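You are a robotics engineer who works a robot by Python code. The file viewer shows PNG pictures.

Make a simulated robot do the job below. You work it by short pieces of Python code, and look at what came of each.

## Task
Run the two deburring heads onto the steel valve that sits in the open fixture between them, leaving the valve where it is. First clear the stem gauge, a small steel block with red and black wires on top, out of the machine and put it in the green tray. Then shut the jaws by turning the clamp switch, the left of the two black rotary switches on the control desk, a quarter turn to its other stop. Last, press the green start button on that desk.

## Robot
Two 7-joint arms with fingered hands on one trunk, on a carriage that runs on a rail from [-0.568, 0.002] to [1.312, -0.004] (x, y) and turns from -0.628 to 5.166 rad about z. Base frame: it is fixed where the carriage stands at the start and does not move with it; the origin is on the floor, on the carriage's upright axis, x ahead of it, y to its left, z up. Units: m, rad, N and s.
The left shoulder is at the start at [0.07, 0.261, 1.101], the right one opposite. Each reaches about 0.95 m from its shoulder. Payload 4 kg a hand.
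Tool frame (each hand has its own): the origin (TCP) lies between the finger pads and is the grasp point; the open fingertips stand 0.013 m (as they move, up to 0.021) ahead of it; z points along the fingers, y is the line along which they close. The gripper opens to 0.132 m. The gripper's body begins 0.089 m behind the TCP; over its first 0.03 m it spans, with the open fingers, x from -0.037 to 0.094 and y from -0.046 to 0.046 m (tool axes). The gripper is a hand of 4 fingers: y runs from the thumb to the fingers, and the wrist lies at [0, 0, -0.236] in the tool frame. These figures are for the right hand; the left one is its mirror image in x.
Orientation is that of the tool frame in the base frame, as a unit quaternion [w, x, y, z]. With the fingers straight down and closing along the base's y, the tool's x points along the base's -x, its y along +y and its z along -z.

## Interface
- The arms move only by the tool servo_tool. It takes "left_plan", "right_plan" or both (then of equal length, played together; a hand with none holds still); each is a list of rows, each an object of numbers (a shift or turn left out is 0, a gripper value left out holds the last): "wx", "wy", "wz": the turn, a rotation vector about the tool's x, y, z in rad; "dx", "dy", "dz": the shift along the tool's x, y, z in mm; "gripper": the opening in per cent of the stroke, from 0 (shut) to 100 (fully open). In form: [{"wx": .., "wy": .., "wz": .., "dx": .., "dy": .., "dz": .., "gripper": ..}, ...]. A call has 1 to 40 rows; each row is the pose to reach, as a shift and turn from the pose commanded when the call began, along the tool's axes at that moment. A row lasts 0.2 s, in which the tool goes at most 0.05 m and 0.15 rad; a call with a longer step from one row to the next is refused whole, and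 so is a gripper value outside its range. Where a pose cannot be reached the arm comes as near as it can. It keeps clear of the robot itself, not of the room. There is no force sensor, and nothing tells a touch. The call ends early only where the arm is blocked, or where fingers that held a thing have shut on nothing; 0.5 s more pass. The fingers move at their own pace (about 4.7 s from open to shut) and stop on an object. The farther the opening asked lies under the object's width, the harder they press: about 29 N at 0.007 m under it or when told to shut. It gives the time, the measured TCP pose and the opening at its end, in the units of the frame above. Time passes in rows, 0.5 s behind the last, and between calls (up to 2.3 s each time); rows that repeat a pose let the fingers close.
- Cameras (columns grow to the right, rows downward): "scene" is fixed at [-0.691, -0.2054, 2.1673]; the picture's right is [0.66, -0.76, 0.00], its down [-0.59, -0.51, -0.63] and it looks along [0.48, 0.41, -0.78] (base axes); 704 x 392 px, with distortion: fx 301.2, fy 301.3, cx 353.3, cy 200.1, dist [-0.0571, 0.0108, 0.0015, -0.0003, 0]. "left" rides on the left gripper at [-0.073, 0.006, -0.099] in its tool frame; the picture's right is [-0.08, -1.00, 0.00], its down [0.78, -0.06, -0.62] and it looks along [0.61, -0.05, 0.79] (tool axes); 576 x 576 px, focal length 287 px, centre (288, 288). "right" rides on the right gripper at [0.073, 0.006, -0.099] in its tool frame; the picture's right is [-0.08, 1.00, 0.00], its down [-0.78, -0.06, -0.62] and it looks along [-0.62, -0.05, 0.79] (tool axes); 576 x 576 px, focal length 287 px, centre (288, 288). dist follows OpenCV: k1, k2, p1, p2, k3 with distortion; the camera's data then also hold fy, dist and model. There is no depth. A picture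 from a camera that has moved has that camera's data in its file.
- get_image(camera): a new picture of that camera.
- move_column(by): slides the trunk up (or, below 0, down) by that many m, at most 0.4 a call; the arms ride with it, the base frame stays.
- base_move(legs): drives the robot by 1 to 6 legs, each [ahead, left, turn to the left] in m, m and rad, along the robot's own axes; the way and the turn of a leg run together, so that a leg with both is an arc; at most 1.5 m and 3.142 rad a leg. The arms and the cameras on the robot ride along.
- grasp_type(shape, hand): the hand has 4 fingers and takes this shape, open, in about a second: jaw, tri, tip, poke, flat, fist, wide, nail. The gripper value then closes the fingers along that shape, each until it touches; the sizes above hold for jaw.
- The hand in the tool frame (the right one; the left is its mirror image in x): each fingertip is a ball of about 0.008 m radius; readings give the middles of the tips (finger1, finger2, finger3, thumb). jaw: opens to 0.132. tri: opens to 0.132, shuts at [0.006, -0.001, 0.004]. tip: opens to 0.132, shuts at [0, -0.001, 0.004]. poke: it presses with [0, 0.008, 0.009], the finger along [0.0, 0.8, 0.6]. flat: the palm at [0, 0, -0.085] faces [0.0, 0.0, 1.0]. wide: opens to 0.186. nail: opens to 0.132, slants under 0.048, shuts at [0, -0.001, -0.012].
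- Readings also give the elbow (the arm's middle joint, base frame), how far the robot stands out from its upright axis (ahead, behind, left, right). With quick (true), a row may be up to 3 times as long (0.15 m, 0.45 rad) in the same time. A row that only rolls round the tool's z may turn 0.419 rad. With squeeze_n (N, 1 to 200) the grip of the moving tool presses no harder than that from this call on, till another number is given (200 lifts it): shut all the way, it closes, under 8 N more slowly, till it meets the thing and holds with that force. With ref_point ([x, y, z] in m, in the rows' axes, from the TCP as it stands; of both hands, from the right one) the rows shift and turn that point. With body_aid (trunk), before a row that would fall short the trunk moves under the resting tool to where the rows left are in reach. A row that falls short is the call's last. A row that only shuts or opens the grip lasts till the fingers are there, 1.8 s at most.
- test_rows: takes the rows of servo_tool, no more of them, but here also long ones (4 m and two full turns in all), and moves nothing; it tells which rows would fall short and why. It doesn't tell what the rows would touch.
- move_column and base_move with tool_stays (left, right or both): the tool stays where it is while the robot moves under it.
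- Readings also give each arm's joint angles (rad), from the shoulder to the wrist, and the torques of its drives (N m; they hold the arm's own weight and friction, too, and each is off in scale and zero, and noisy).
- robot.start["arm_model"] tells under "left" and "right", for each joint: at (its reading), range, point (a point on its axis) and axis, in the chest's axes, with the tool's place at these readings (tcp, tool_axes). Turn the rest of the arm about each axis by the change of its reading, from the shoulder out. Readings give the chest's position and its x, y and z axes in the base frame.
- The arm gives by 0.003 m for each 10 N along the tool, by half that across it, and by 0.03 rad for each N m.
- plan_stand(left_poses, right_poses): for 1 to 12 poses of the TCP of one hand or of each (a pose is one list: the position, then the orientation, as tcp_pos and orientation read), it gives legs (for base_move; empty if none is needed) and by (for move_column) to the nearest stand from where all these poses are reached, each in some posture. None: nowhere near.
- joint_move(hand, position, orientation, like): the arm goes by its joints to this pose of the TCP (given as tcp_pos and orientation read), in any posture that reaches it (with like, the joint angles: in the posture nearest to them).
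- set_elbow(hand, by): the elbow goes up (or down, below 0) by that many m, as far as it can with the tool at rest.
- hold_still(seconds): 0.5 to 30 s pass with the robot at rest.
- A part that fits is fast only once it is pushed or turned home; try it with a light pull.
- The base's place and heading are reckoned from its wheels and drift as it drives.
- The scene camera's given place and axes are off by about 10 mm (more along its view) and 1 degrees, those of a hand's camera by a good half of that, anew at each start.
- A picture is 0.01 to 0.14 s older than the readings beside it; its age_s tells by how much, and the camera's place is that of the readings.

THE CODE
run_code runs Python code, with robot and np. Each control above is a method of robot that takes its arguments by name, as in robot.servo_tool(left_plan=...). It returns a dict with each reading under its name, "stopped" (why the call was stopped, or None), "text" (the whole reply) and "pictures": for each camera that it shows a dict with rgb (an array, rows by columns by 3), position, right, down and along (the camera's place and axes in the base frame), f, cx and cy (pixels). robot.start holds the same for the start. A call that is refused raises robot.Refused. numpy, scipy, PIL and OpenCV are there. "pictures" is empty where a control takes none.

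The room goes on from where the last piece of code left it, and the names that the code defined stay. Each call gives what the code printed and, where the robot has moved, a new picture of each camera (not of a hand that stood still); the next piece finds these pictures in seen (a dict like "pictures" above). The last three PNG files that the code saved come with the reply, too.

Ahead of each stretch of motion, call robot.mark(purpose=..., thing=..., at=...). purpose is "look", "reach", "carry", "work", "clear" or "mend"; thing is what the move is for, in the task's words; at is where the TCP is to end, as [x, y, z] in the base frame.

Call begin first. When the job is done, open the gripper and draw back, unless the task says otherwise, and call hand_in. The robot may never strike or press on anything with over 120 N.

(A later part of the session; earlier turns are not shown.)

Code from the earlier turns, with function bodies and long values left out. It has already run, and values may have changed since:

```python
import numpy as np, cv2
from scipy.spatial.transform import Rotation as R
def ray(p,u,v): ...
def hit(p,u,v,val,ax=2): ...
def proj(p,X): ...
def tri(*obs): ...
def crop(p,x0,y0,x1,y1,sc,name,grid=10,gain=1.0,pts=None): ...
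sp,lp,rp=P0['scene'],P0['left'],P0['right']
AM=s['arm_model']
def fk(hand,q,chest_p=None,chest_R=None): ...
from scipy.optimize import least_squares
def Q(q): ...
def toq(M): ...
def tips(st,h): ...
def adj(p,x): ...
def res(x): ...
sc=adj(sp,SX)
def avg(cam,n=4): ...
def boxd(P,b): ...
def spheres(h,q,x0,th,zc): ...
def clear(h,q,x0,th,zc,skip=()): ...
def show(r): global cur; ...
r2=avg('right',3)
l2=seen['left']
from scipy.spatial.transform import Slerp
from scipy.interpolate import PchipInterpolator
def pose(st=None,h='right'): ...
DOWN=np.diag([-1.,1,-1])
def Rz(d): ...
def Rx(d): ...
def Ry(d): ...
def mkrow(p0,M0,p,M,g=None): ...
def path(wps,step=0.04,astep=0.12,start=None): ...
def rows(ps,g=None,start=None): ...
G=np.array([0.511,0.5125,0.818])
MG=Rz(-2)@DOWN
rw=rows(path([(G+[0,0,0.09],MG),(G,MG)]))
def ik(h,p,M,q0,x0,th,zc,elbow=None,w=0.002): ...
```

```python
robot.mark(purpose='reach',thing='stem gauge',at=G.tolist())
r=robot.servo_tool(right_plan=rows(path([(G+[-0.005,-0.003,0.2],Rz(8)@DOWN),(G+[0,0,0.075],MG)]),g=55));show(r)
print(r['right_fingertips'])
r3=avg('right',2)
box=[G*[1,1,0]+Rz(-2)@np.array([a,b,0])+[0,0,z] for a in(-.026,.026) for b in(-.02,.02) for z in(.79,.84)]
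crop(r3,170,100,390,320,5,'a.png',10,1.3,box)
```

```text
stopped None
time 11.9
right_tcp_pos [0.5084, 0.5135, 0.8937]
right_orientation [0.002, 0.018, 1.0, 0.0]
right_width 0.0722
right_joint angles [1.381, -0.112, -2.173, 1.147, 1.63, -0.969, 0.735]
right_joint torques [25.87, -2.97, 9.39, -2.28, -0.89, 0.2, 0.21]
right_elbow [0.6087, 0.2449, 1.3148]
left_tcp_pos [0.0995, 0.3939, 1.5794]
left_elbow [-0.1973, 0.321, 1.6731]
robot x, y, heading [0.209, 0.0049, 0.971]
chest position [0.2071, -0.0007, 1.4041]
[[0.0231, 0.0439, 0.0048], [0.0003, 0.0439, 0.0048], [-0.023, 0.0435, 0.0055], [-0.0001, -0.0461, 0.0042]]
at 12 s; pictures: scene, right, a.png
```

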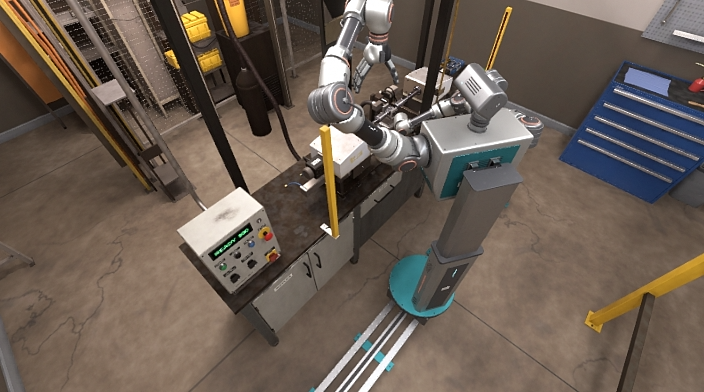

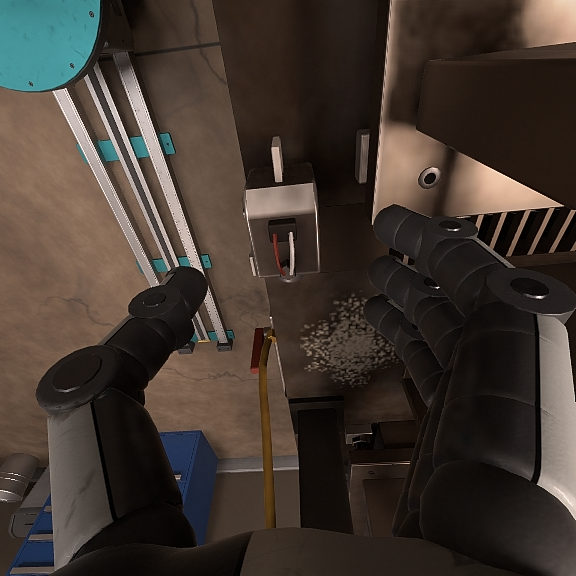

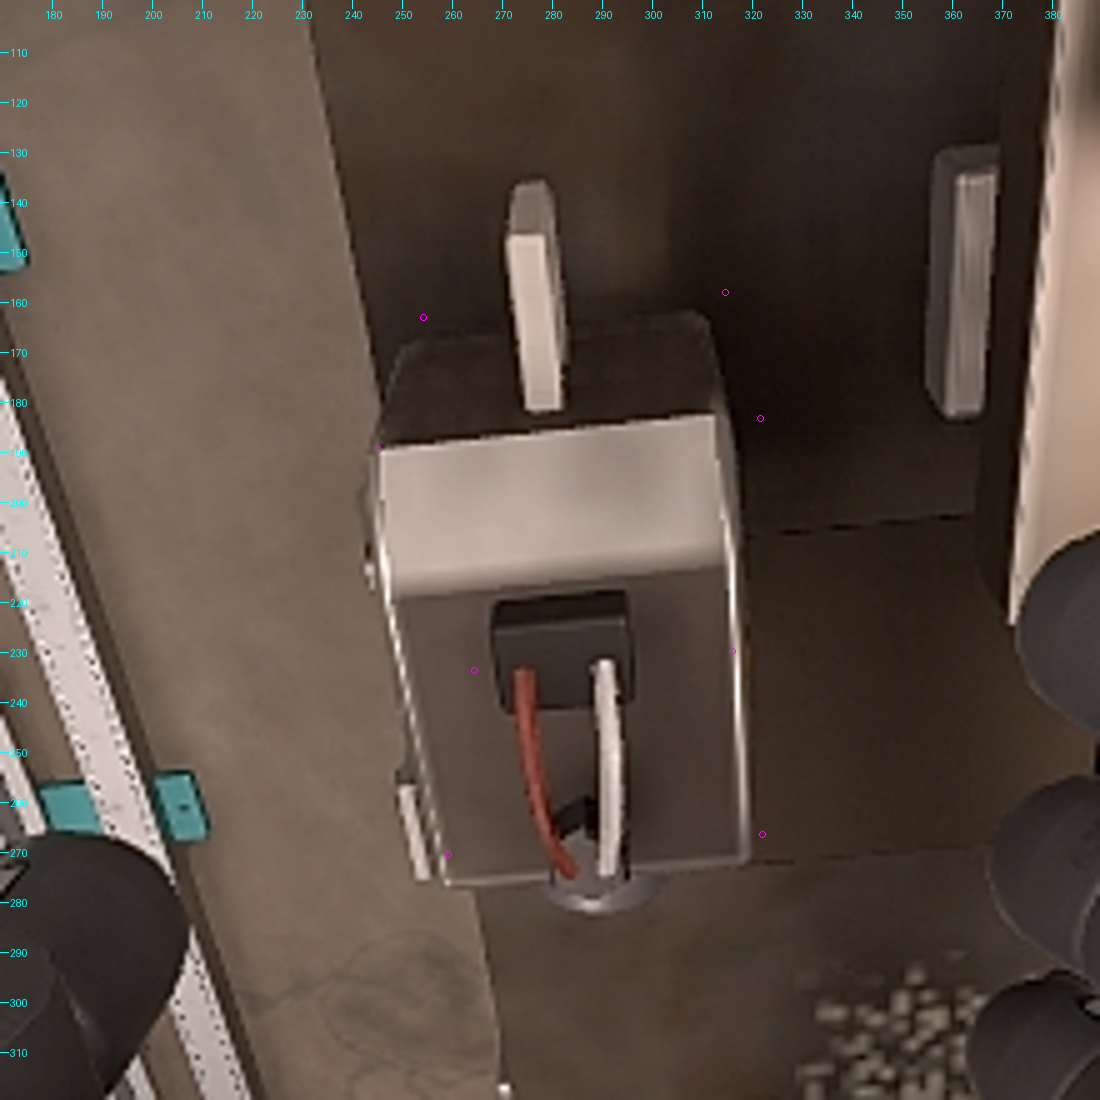

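```python
for n,a_,b_ in [('FR',(251.3,153),(254,275.5)),('BR',(266.8,173.5),(319,272)),('BL',(289.5,152),(312.5,182.5)),('FL',(275.5,133),(245.5,189.5)),('pin',(291.5,135),(274.5,146.5)),('redend',(272.3,150.5),(274.3,233.5)),('whiteend',(276,154.5),(290,231.5)),('bolt',(308.3,180.3),(429,177.5)),('slidecorner',(289.5,176.5),(372,224.5))]:
    print(n,tri((r2,*a_),(r3,*b_)))
crop(r3,255,210,315,290,12,'a.png',10,1.6)
crop(r2,0,200,250,480,4,'b.png',20,1.7)
crop(r3,250,280,450,540,4,'c.png',20,1.9)
```

```text
FR (array([0.5311, 0.4911, 0.8532]), [0.0007, 0.0007])
BR (array([0.5327, 0.53  , 0.8536]), [0.0013, 0.0013])
BL (array([0.4828, 0.5292, 0.8476]), [0.001, 0.001])
FL (array([0.4832, 0.4947, 0.845 ]), [0.0005, 0.0005])
pin (array([0.4649, 0.5124, 0.8467]), [0.0008, 0.0008])
redend (array([0.5006, 0.508 , 0.8625]), [0.0008, 0.0008])
whiteend (array([0.4997, 0.516 , 0.8637]), [0.0008, 0.0008])
bolt (array([0.4867, 0.5858, 0.8461]), [0.0003, 0.0003])
slidecorner (array([0.5072, 0.5591, 0.8498]), [0.0007, 0.0007])
at 12 s; pictures: a.png, b.png, c.png
```

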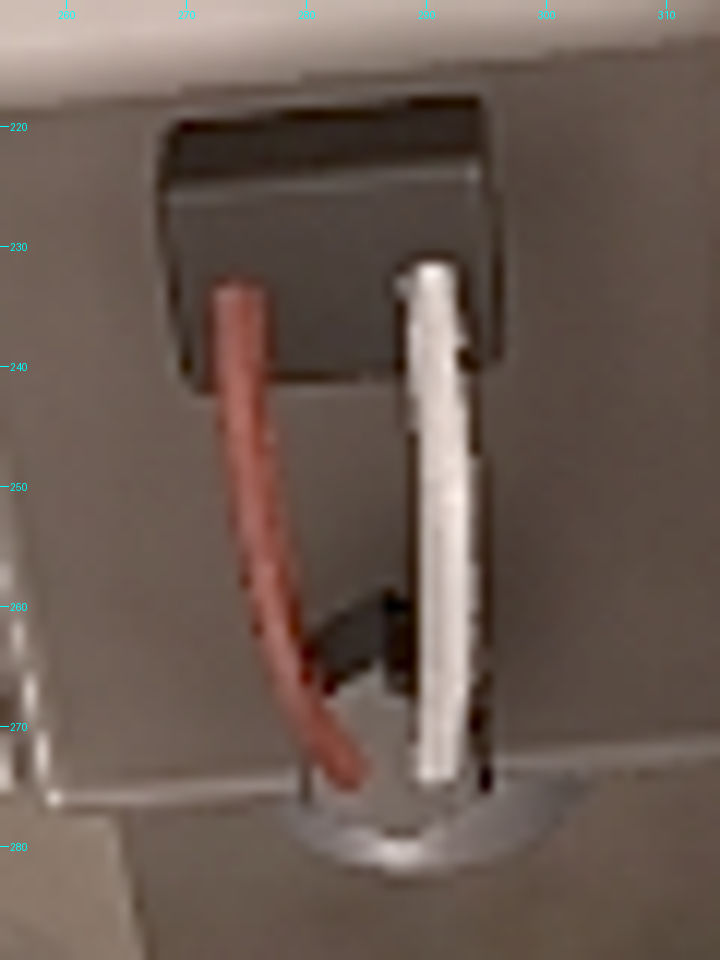

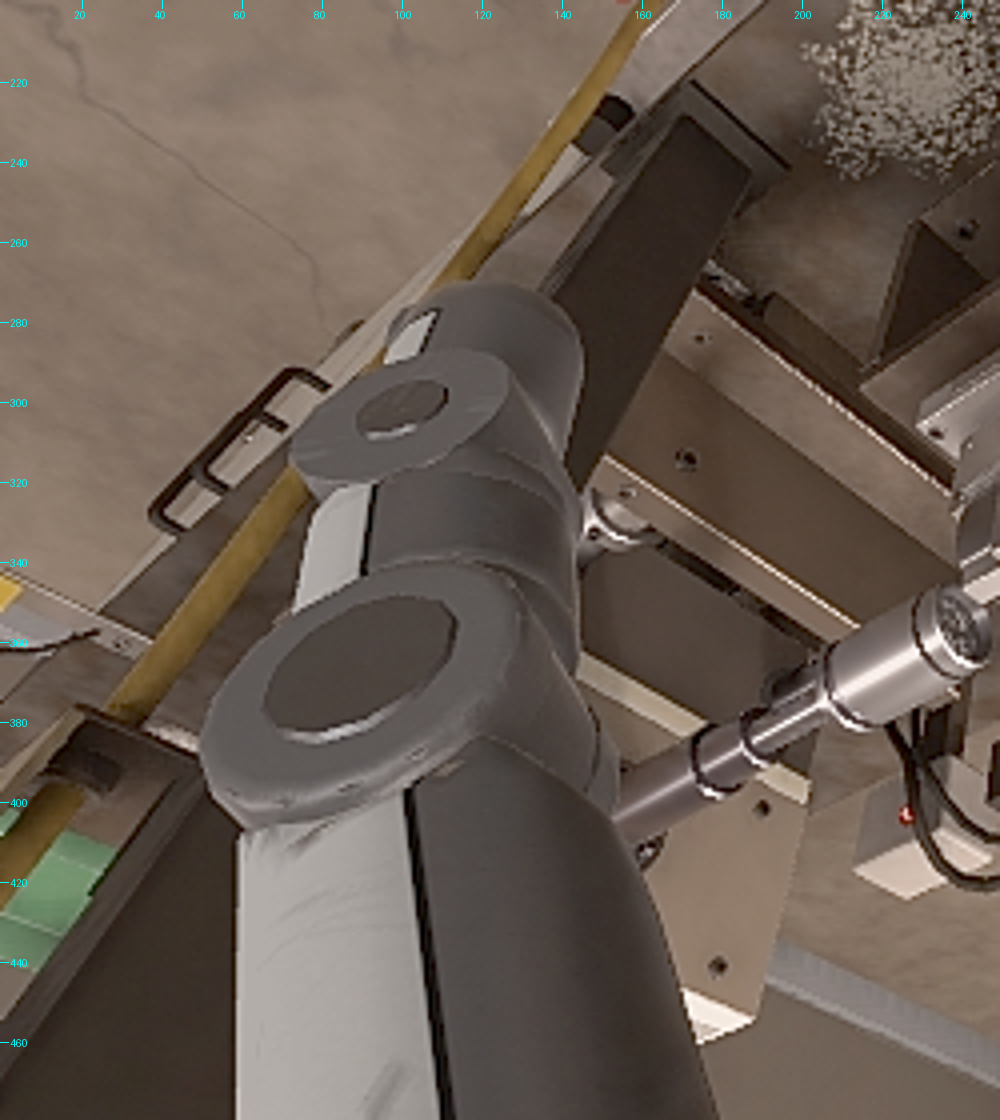

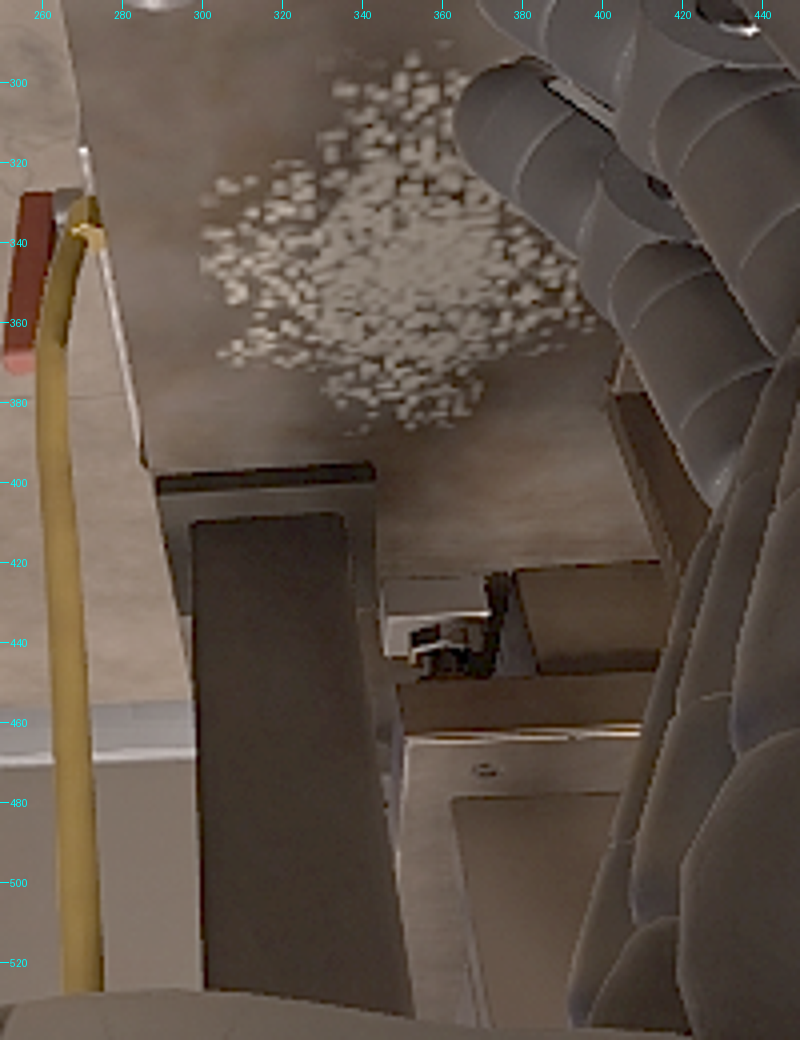

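```python
def totool(p,st=None):
    t,M=pose(st);q=dict(p);q['position']=M.T@(p['position']-t)
    for k in('right','down','along'):q[k]=M.T@p[k]
    return q
t3=totool(r3);print({k:t3[k] for k in('position','right','down','along')})
print(proj(t3,np.array(cur['right_fingertips'])))
for n,u,v,x in [('dip',453,226,.033),('dip outer',477,228,.032),('pip',532,288,.035),('pip outer',576,295,.034),('thumb dip',148,298,.01),('thumb pip',72,372,.012)]:
    print(n,hit(t3,u,v,x,0))
crop(t3,340,180,576,400,4.5,'a.png',10,1.8,cur['right_fingertips'])
crop(t3,20,230,240,430,4.5,'b.png',10,1.8,cur['right_fingertips'])
print('bottom edge',hit(r3,280,165,0.483,0),'slide foot',hit(r3,366,200,0.559,1),'stop block',tri((r2,316,166),(r3,417,127)),hit(r3,428,60,0.585,1))
```

```text
{'position': array([ 0.0739,  0.0057, -0.0974]), 'right': array([-0.0781,  0.997 ,  0.0013]), 'down': array([-0.7853, -0.0608, -0.6162]), 'along': array([-0.6141, -0.0492,  0.7877])}
[[398.2284 221.4899]
 [389.8904 270.5487]
 [381.9006 309.4708]
 [185.287  284.9384]]
dip [ 0.033   0.0506 -0.0205]
dip outer [ 0.032   0.0575 -0.0208]
pip [ 0.035   0.0513 -0.0523]
pip outer [ 0.034   0.0589 -0.054 ]
thumb dip [ 0.01   -0.0511 -0.0164]
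thumb pip [ 0.012  -0.0586 -0.0496]
bottom edge [0.483  0.5113 0.8071] slide foot [0.5013 0.559  0.8306] stop block (array([0.4616, 0.5725, 0.8561]), [0.0, 0.0]) [0.4411 0.585  0.8242]
at 12 s; pictures: a.png, b.png
```

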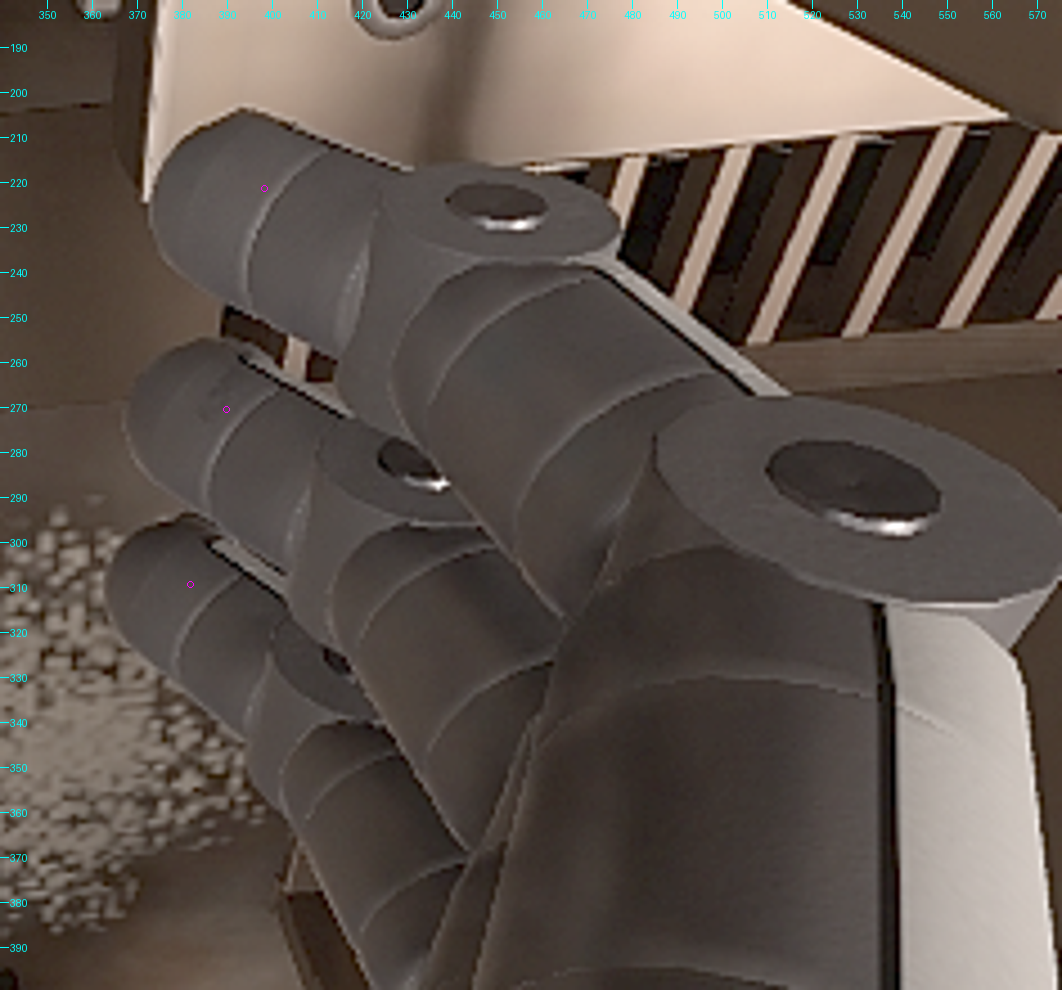

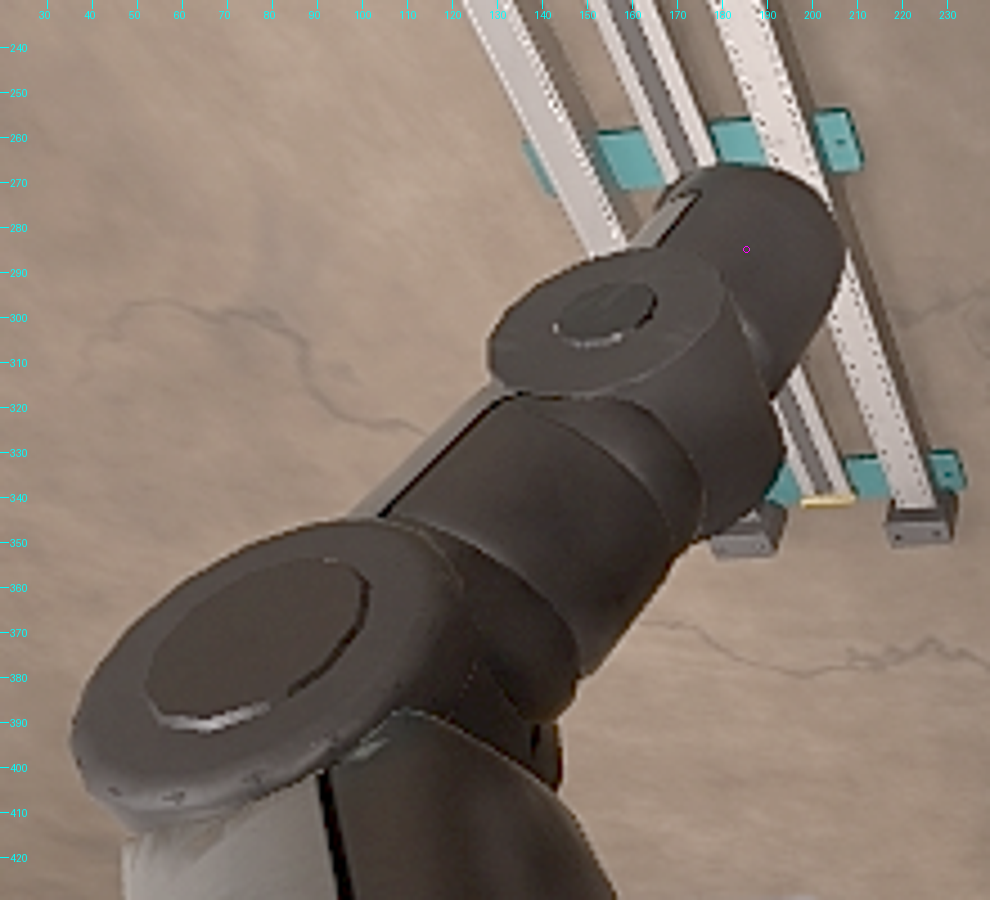

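```python
c=np.array([hit(r3,u,v,0.852) for u,v in [(245.5,218),(317,213),(319.5,272),(257,276)]]);print(c)
G=np.array([0.5085,0.509,0.836]);MG=Rz(-0.5)@DOWN
p0,M0=pose()
ps=[]
for k,z in zip([.25,.6,.9,1,1,1,1,1],[.891,.887,.882,.875,.865,.852,.841,.836]):
    p=p0+(G-p0)*k;p[2]=z;ps.append((p,Rz(-2+1.5*k)@DOWN))
r=robot.servo_tool(right_plan=rows(ps,g=39.5));show(r);print(r['right_fingertips'])
```

```text
[[0.4949 0.4927 0.852 ]
 [0.4964 0.5296 0.852 ]
 [0.5333 0.5291 0.852 ]
 [0.532  0.492  0.852 ]]
stopped None
time 13.9
right_tcp_pos [0.5081, 0.5101, 0.8471]
right_orientation [-0.012, 0.002, 1.0, 0.022]
right_width 0.0512
right_joint angles [1.255, -0.105, -2.142, 1.051, 1.531, -0.911, 0.667]
right_joint torques [13.23, -3.47, 0.94, -2.7, -0.16, 0.12, 0.2]
right_elbow [0.603, 0.2303, 1.2729]
left_tcp_pos [0.0959, 0.3895, 1.5803]
left_elbow [-0.1942, 0.3215, 1.6746]
robot x, y, heading [0.209, 0.0049, 0.971]
chest position [0.2063, -0.0058, 1.4032]
[[0.0228, 0.031, 0.0041], [-0.0002, 0.0319, 0.0051], [-0.0236, 0.0342, 0.0059], [-0.0001, -0.0354, 0.0031]]
at 14 s; pictures: scene, right, left
```

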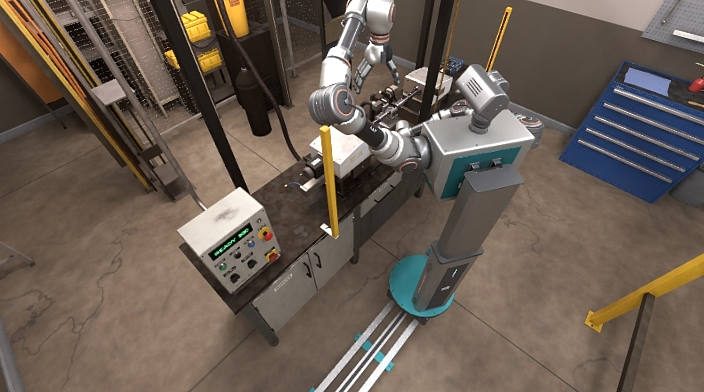

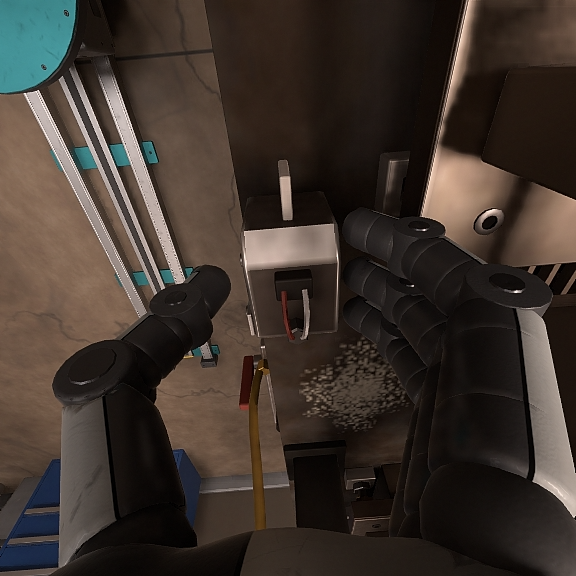

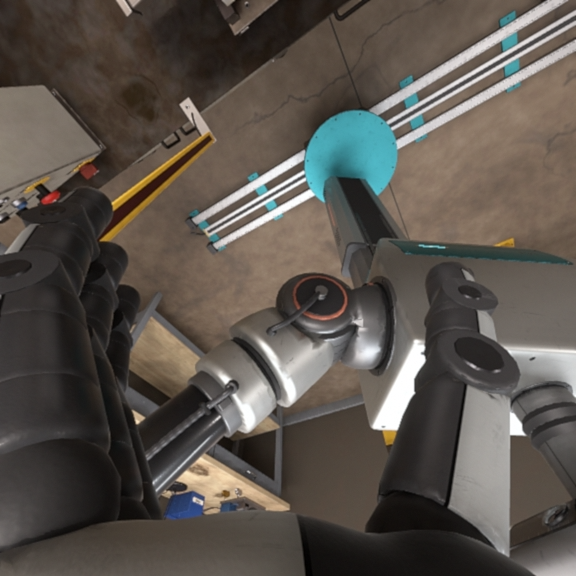

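```python
r4=avg('right',2)
print(tips(cur,'right'))
for n,a_,b_ in [('bolt',(429,177.5),(489,221)),('clamp',(361,134.5),(388.5,160.5)),('pin',(274.5,146.5),(284,176)),('BL',(312.5,182.5),(332,222)),('FL',(245.5,189.5),(245,230)),('BR',(319,272),(335,335)),('block',(417,127),(482,160))]:
    print(n,tri((r3,*a_),(r4,*b_)))
print('clamp r2',tri((r2,306,158),(r3,364,134.5)), tri((r2,294.5,167.5),(r3,362,182)))
crop(r4,300,120,520,340,5,'a.png',10,1.9,tips(cur,'right'))
q=np.array(cur['right_joint angles']);t,T,pts,ax=fk('right',q,np.array(cur['chest position']),Rz(np.degrees(.971)))
print(t,cur['chest axes'])
J=np.array([np.r_[np.cross(a,t-p),a] for p,a in zip(pts,ax)])
dt=np.array(cur['right_joint torques'])-np.array([25.87-1, -2.97, 9.39-.6, -2.28, -0.89, 0.2, 0.21])
print('wrench',np.linalg.lstsq(J,-dt,rcond=None)[0])
```

```text
[[0.4853 0.5413 0.8449]
 [0.5083 0.5422 0.8434]
 [0.5317 0.5444 0.8421]
 [0.508  0.4749 0.8424]]
bolt (array([0.483 , 0.5814, 0.8559]), [0.0003, 0.0003])
clamp (array([0.4691, 0.5568, 0.8203]), [0.0, 0.0])
pin (array([0.4627, 0.5128, 0.8525]), [0.0004, 0.0004])
BL (array([0.4818, 0.5287, 0.8477]), [0.0005, 0.0005])
FL (array([0.4807, 0.4964, 0.8501]), [0.001, 0.001])
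BR (array([0.5271, 0.5285, 0.8605]), [0.0002, 0.0002])
block (array([0.4619, 0.5722, 0.8565]), [0.0003, 0.0003])
clamp r2 (array([0.4719, 0.5621, 0.8081]), [0.0011, 0.0011]) (array([0.4971, 0.561 , 0.8128]), [0.0009, 0.0009])
[0.5069 0.5074 0.8461] [[0.5642, 0.8257, 0.0034], [-0.8257, 0.5642, 0.0009], [-0.0011, -0.0033, 1.0]]
wrench [  3.4127 -12.9559  32.2361   2.1279   2.7425   0.0074]
at 14 s; pictures: a.png
```

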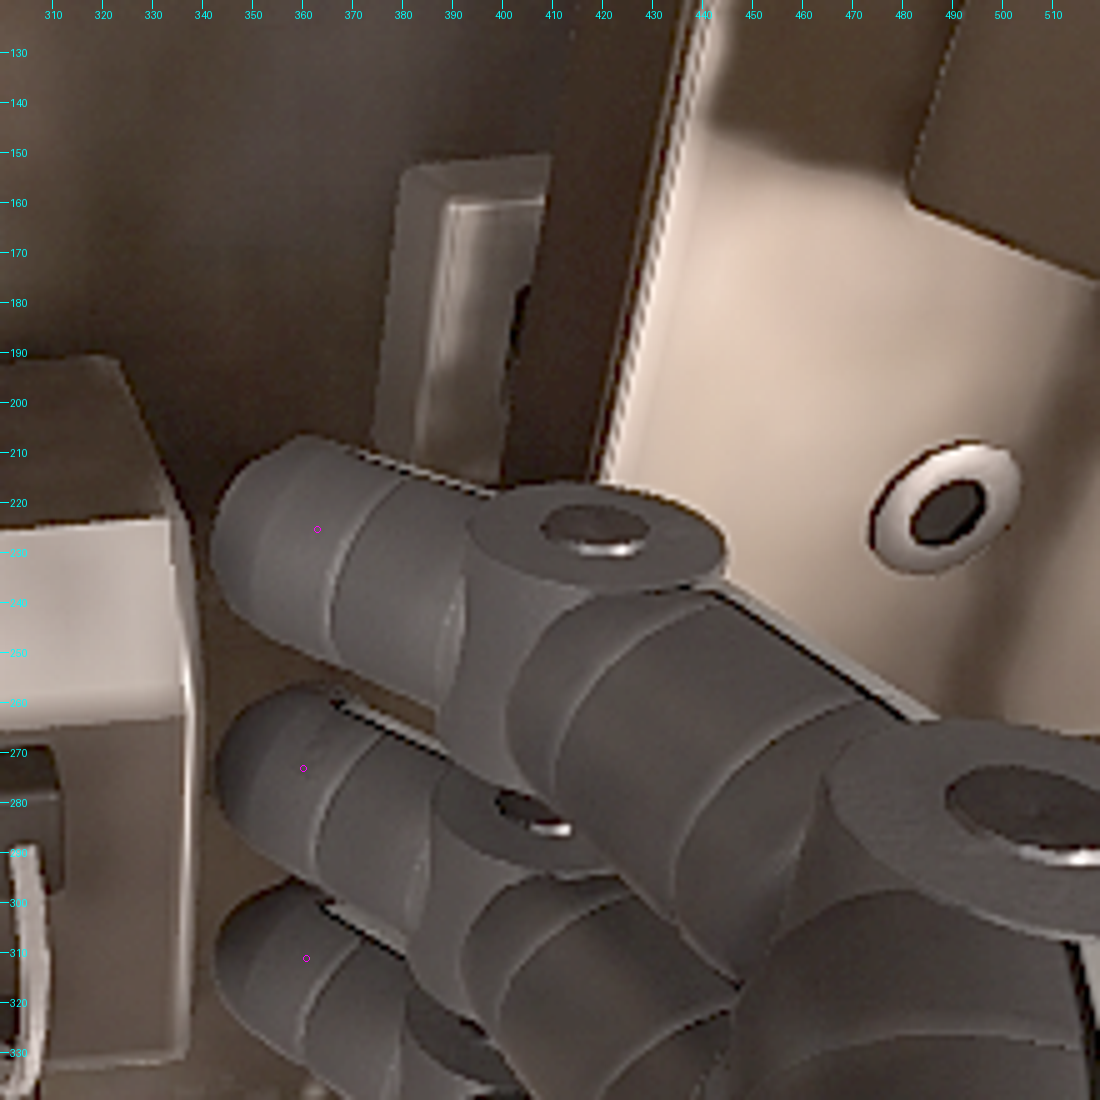

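```python
robot.mark(purpose='reach',thing='stem gauge',at=[0.5085,0.509,0.842])
r=robot.servo_tool(right_plan=[dict(dz=-6,gripper=0),dict(dz=-6,gripper=0),dict(dz=-6,gripper=0),dict(dz=-6,gripper=0)]);show(r);print(r['right_fingertips'])
```

```text
stopped None
time 15.2
right_tcp_pos [0.5086, 0.5085, 0.8401]
right_orientation [-0.004, 0.004, 1.0, 0.002]
right_width 0.0333
right_joint angles [1.239, -0.129, -2.138, 1.0, 1.557, -0.955, 0.639]
right_joint torques [24.6, -5.67, 9.0, -2.06, -0.65, 0.0, 0.04]
right_elbow [0.5931, 0.2327, 1.2659]
left_tcp_pos [0.0982, 0.393, 1.5808]
left_elbow [-0.1984, 0.3191, 1.673]
robot x, y, heading [0.209, 0.0049, 0.971]
chest position [0.2066, -0.001, 1.4031]
[[0.023, 0.0244, 0.005], [0.0002, 0.025, 0.0053], [-0.0232, 0.0248, 0.0049], [0.0005, -0.0259, 0.003]]
at 15 s; pictures: scene, right, left
```

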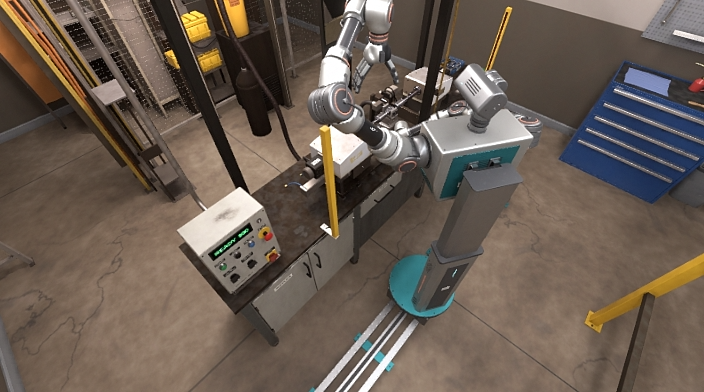

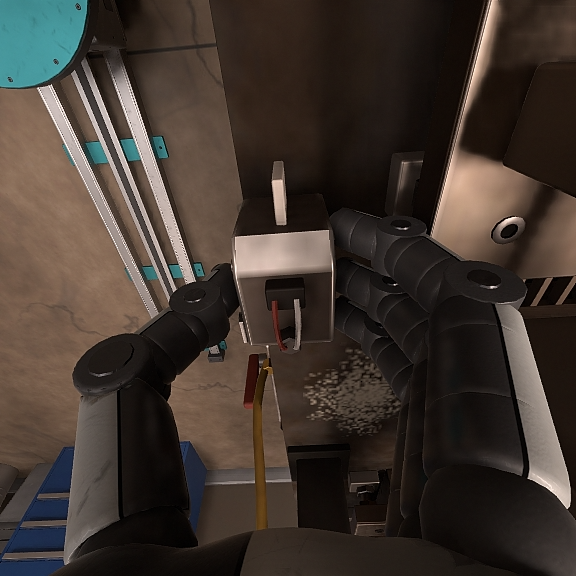

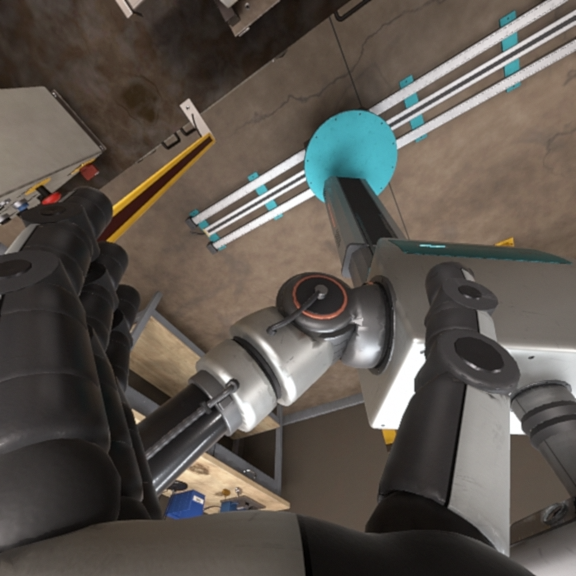

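```python
r5=seen['right']
robot.mark(purpose='carry',thing='stem gauge',at=[1.85,0.6,0.845])
p0,M0=pose()
r=robot.servo_tool(right_plan=rows(path([(p0+[0,-0.004,0.06],M0)],step=0.02)));show(r);print(r['right_fingertips'])
```

```text
stopped None
time 16.5
right_tcp_pos [0.508, 0.5052, 0.8994]
right_orientation [-0.003, 0.004, 1.0, 0.001]
right_width 0.0329
right_joint angles [1.388, -0.059, -2.129, 1.229, 1.576, -0.993, 0.747]
right_joint torques [28.38, -3.82, 13.31, -2.88, -1.04, 0.02, 0.11]
right_elbow [0.6264, 0.2376, 1.3167]
left_tcp_pos [0.0996, 0.3956, 1.5799]
left_elbow [-0.194, 0.3236, 1.6737]
robot x, y, heading [0.209, 0.0049, 0.971]
chest position [0.2081, 0.0004, 1.4005]
[[0.0233, 0.024, 0.0056], [-0.0008, 0.0236, 0.0045], [-0.0227, 0.0239, 0.0042], [-0.0001, -0.0251, 0.0033]]
at 16 s; pictures: scene, right
```

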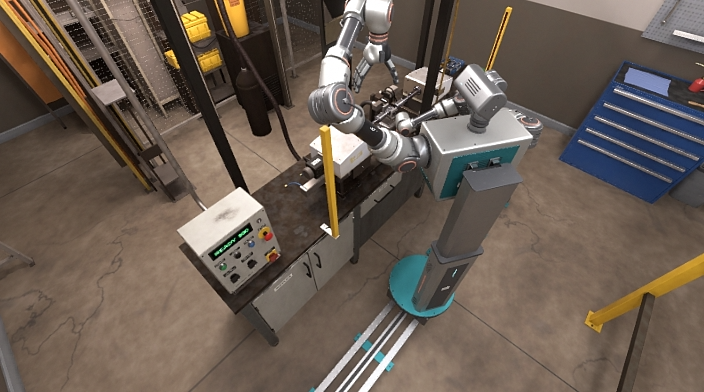

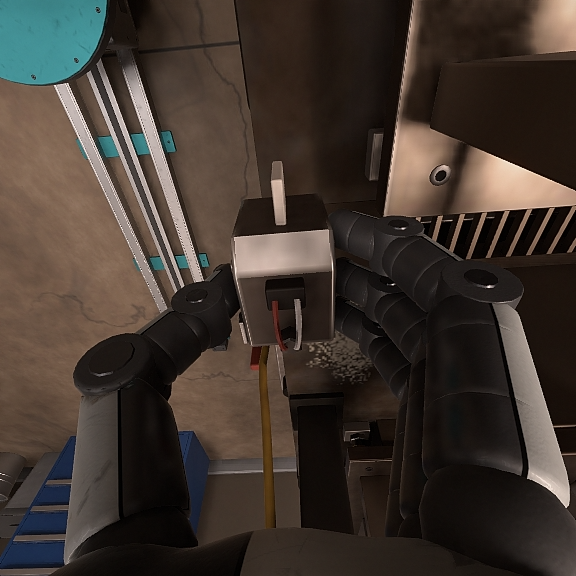

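```python
C=np.array([0.57,0.26,0.92]);MC=Rz(50)@DOWN
ps=path([(C,MC)],step=0.035);rw=rows(ps)
t=robot.test_rows(right_plan=rw)['text'];print(t)
q=np.array(cur['right_joint angles'])
for p,M in ps:
    q,e,el=ik('right',p,M,q,0.209,0.971,1.402)
print(q,e,el)
for th in np.linspace(1.05,1.571,5):
    q,e,el=ik('right',C,MC,q,0.209,th,1.402);print(q,round(e,4),el,clear('right',q,0.209,th,1.402))
if 'every row' in t:
    r=robot.servo_tool(right_plan=rw);show(r)
```

```text
every row is in reach
right fingertips at the last pose, as now bent (base frame): [[0.537, 0.257, 0.917], [0.552, 0.275, 0.917], [0.567, 0.293, 0.917], [0.59, 0.243, 0.919]]
[ 1.5969  0.4507 -2.4693  2.1606  0.9933 -0.8537  0.4479] 1.3122015666770062e-06 [0.7778 0.113  1.3865]
[ 1.5936  0.55   -2.4993  2.2148  0.9226 -0.8682  0.5067] 0.0 [0.7884 0.1263 1.3844] (0.183, 'hose', 'wr')
[ 1.5836  0.7211 -2.5519  2.2968  0.8052 -0.8964  0.5878] 0.0 [0.8034 0.1464 1.3797] (0.183, 'hose', 'wr')
[ 1.5376  0.9241 -2.5656  2.3694  0.6962 -0.9513  0.6203] 0.0 [0.8176 0.1557 1.3679] (0.183, 'hose', 'fore')
[ 1.4697  1.135  -2.5656  2.4299  0.5883 -0.9941  0.6307] 0.0 [0.8266 0.1605 1.3585] (0.18, 'hose', 'fore')
[ 1.3854  1.339  -2.5649  2.4746  0.4746 -1.004   0.6395] 0.0 [0.8286 0.1658 1.3574] (0.178, 'hose', 'fore')
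stopped None
time 18.8
right_tcp_pos [0.5702, 0.2615, 0.9227]
right_orientation [0.0, -0.422, 0.907, 0.001]
right_width 0.0329
right_joint angles [1.398, 0.6, -2.196, 2.166, 0.991, -1.087, 0.29]
right_joint torques [21.59, -0.89, 12.68, 4.55, -1.06, 0.14, 0.14]
right_elbow [0.795, 0.0625, 1.329]
left_tcp_pos [0.0994, 0.3951, 1.5798]
left_elbow [-0.1943, 0.3232, 1.675]
robot x, y, heading [0.209, 0.0049, 0.971]
chest position [0.2076, 0.0, 1.4006]
at 19 s; pictures: scene, right
```

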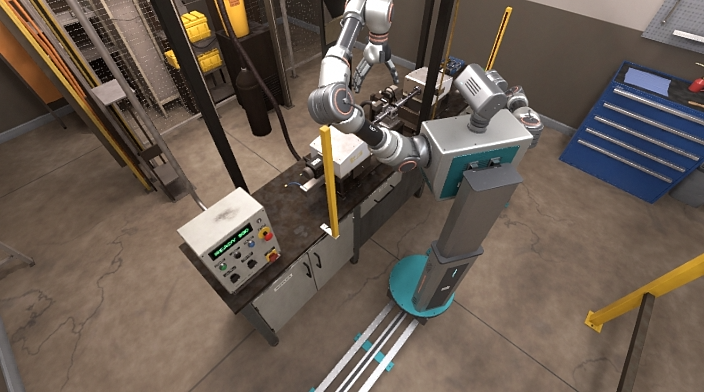

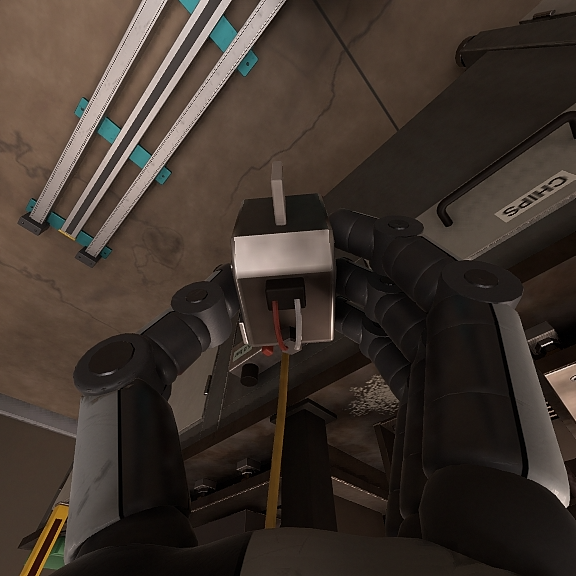

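```python
r6=seen['right']
r=robot.base_move(legs=[[0,0,np.pi/2-0.971]],tool_stays='right');show(r);print(r['stands out'])
def sweep(xs):
    x,y,th=cur['robot x, y, heading'];zc=cur['chest position'][2]
    for h in('left','right'):
        print(h,min((clear(h,np.array(cur[h+'_joint angles']),x0,th,zc),round(x0,2)) for x0 in xs))
sweep(np.arange(0.2,1.32,0.02))
```

```text
stopped None
time 24.0
right_tcp_pos [0.5691, 0.262, 0.9228]
right_orientation [0.0, -0.424, 0.906, -0.002]
right_width 0.0329
right_joint angles [1.216, 1.386, -2.358, 2.487, 0.51, -1.047, 0.572]
right_joint torques [10.0, 5.02, 7.28, 8.21, -1.06, 0.04, 0.23]
right_elbow [0.8319, 0.147, 1.3491]
left_tcp_pos [-0.1063, 0.2613, 1.5806]
left_elbow [-0.3092, 0.0333, 1.6734]
robot x, y, heading [0.2067, 0.0023, 1.576]
chest position [0.2076, -0.0001, 1.4006]
[0.365, 0.219, 0.987, 1.315]
left ((0.083, 'hose', 'hand'), np.float64(1.06))
right ((0.073, 'Rcur', 'hand'), np.float64(1.18))
at 24 s; pictures: scene, left
```

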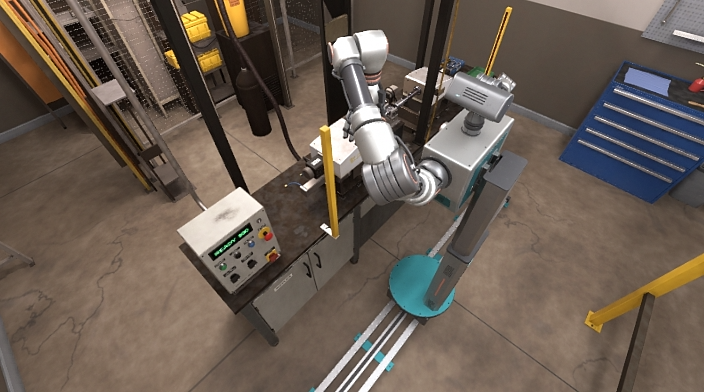

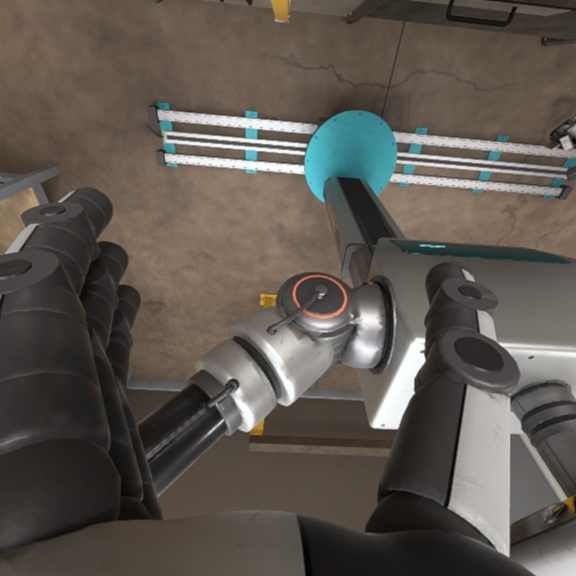

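```python
def leg_to(xt):
    x,y,th=cur['robot x, y, heading'];d=np.array([xt-x,-0.0032*(xt-x)])
    return [float(d@[np.cos(th),np.sin(th)]),float(d@[-np.sin(th),np.cos(th)]),0.0]
r=robot.base_move(legs=[leg_to(1.305)]);show(r)
```

```text
stopped None
time 29.8
right_tcp_pos [1.6645, 0.2559, 0.9241]
right_orientation [0.001, -0.42, 0.908, 0.0]
right_width 0.0329
right_joint angles [1.218, 1.384, -2.358, 2.487, 0.51, -1.047, 0.572]
right_joint torques [10.06, 5.3, 7.0, 8.54, -1.1, -0.01, 0.18]
right_elbow [1.9246, 0.1403, 1.35]
left_tcp_pos [0.9866, 0.2623, 1.5797]
left_elbow [0.7834, 0.0359, 1.6721]
robot x, y, heading [1.2964, -0.003, 1.566]
chest position [1.2997, -0.0054, 1.4021]
at 30 s; pictures: scene, right, left
```

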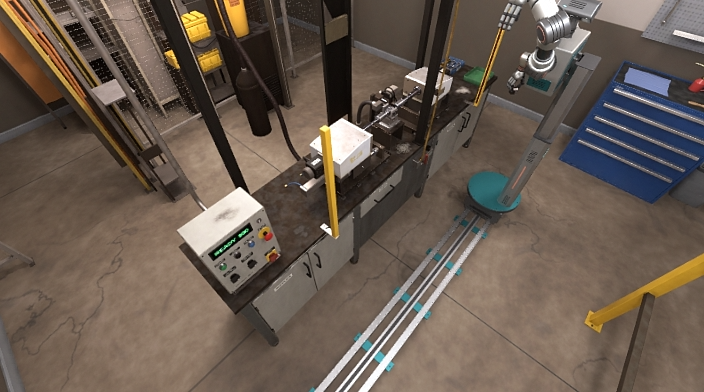

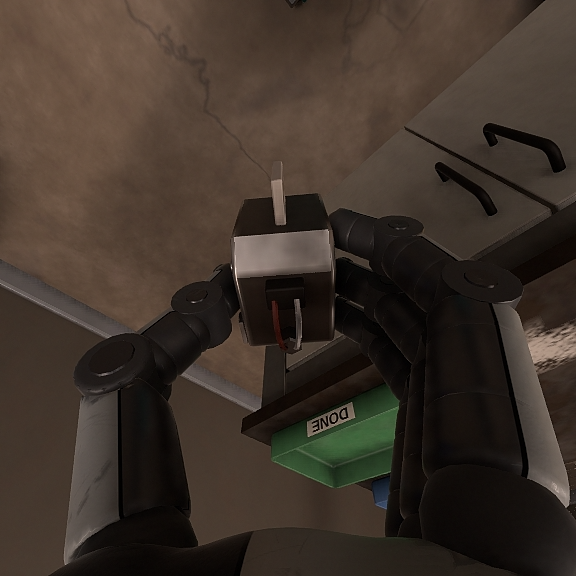

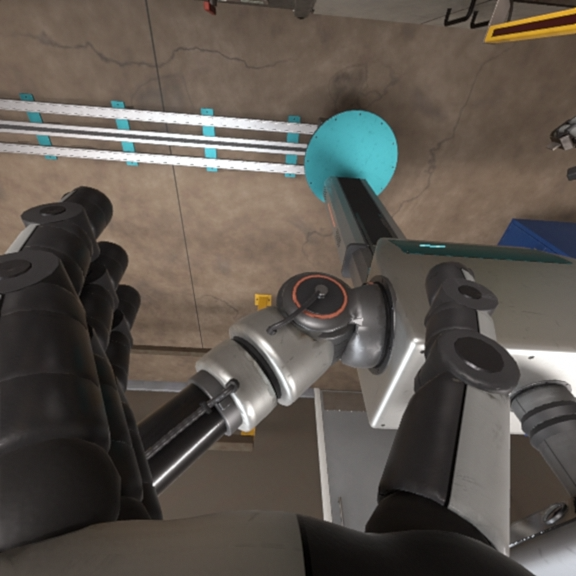

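```python
r7=avg('right',2);s7=avg('scene',4);l7=seen['left']
crop(r7,230,360,420,520,5.5,'a.png',10,1.6)
crop(s7,445,50,510,110,16,'b.png',5,1.3)
crop(s7,340,65,450,165,10,'c.png',10,1.3)
print('rim FR',tri((r7,271.5,459),(s7,493.5,72)),'rim BR',tri((r7,334,488),(s7,476.3,66)))
for z in(.80,.81):
    print(z,hit(r7,271.5,435,z),hit(r7,243,436,z),hit(r7,385,385,z),hit(s7,463.5,79,z),hit(s7,479,85.5,z))
print('Rpost',hit(l7,486,37,0.81),hit(s7,476,105,0.81))
```

```text
rim FR (array([1.9558, 0.5154, 0.8399]), [0.0004, 0.0004]) rim BR (array([1.9701, 0.6827, 0.8335]), [0.0032, 0.0032])
0.8 [1.9638 0.5205 0.8   ] [1.9994 0.4903 0.8   ] [1.7551 0.53   0.8   ] [1.7401 0.681  0.8   ] [1.7348 0.5321 0.8   ]
0.81 [1.9477 0.5061 0.81  ] [1.9818 0.4772 0.81  ] [1.7485 0.5152 0.81  ] [1.7222 0.6745 0.81  ] [1.7169 0.5267 0.81  ]
Rpost [1.4289 0.4158 0.81  ] [1.4372 0.4152 0.81  ]
at 30 s; pictures: a.png, b.png, c.png
```

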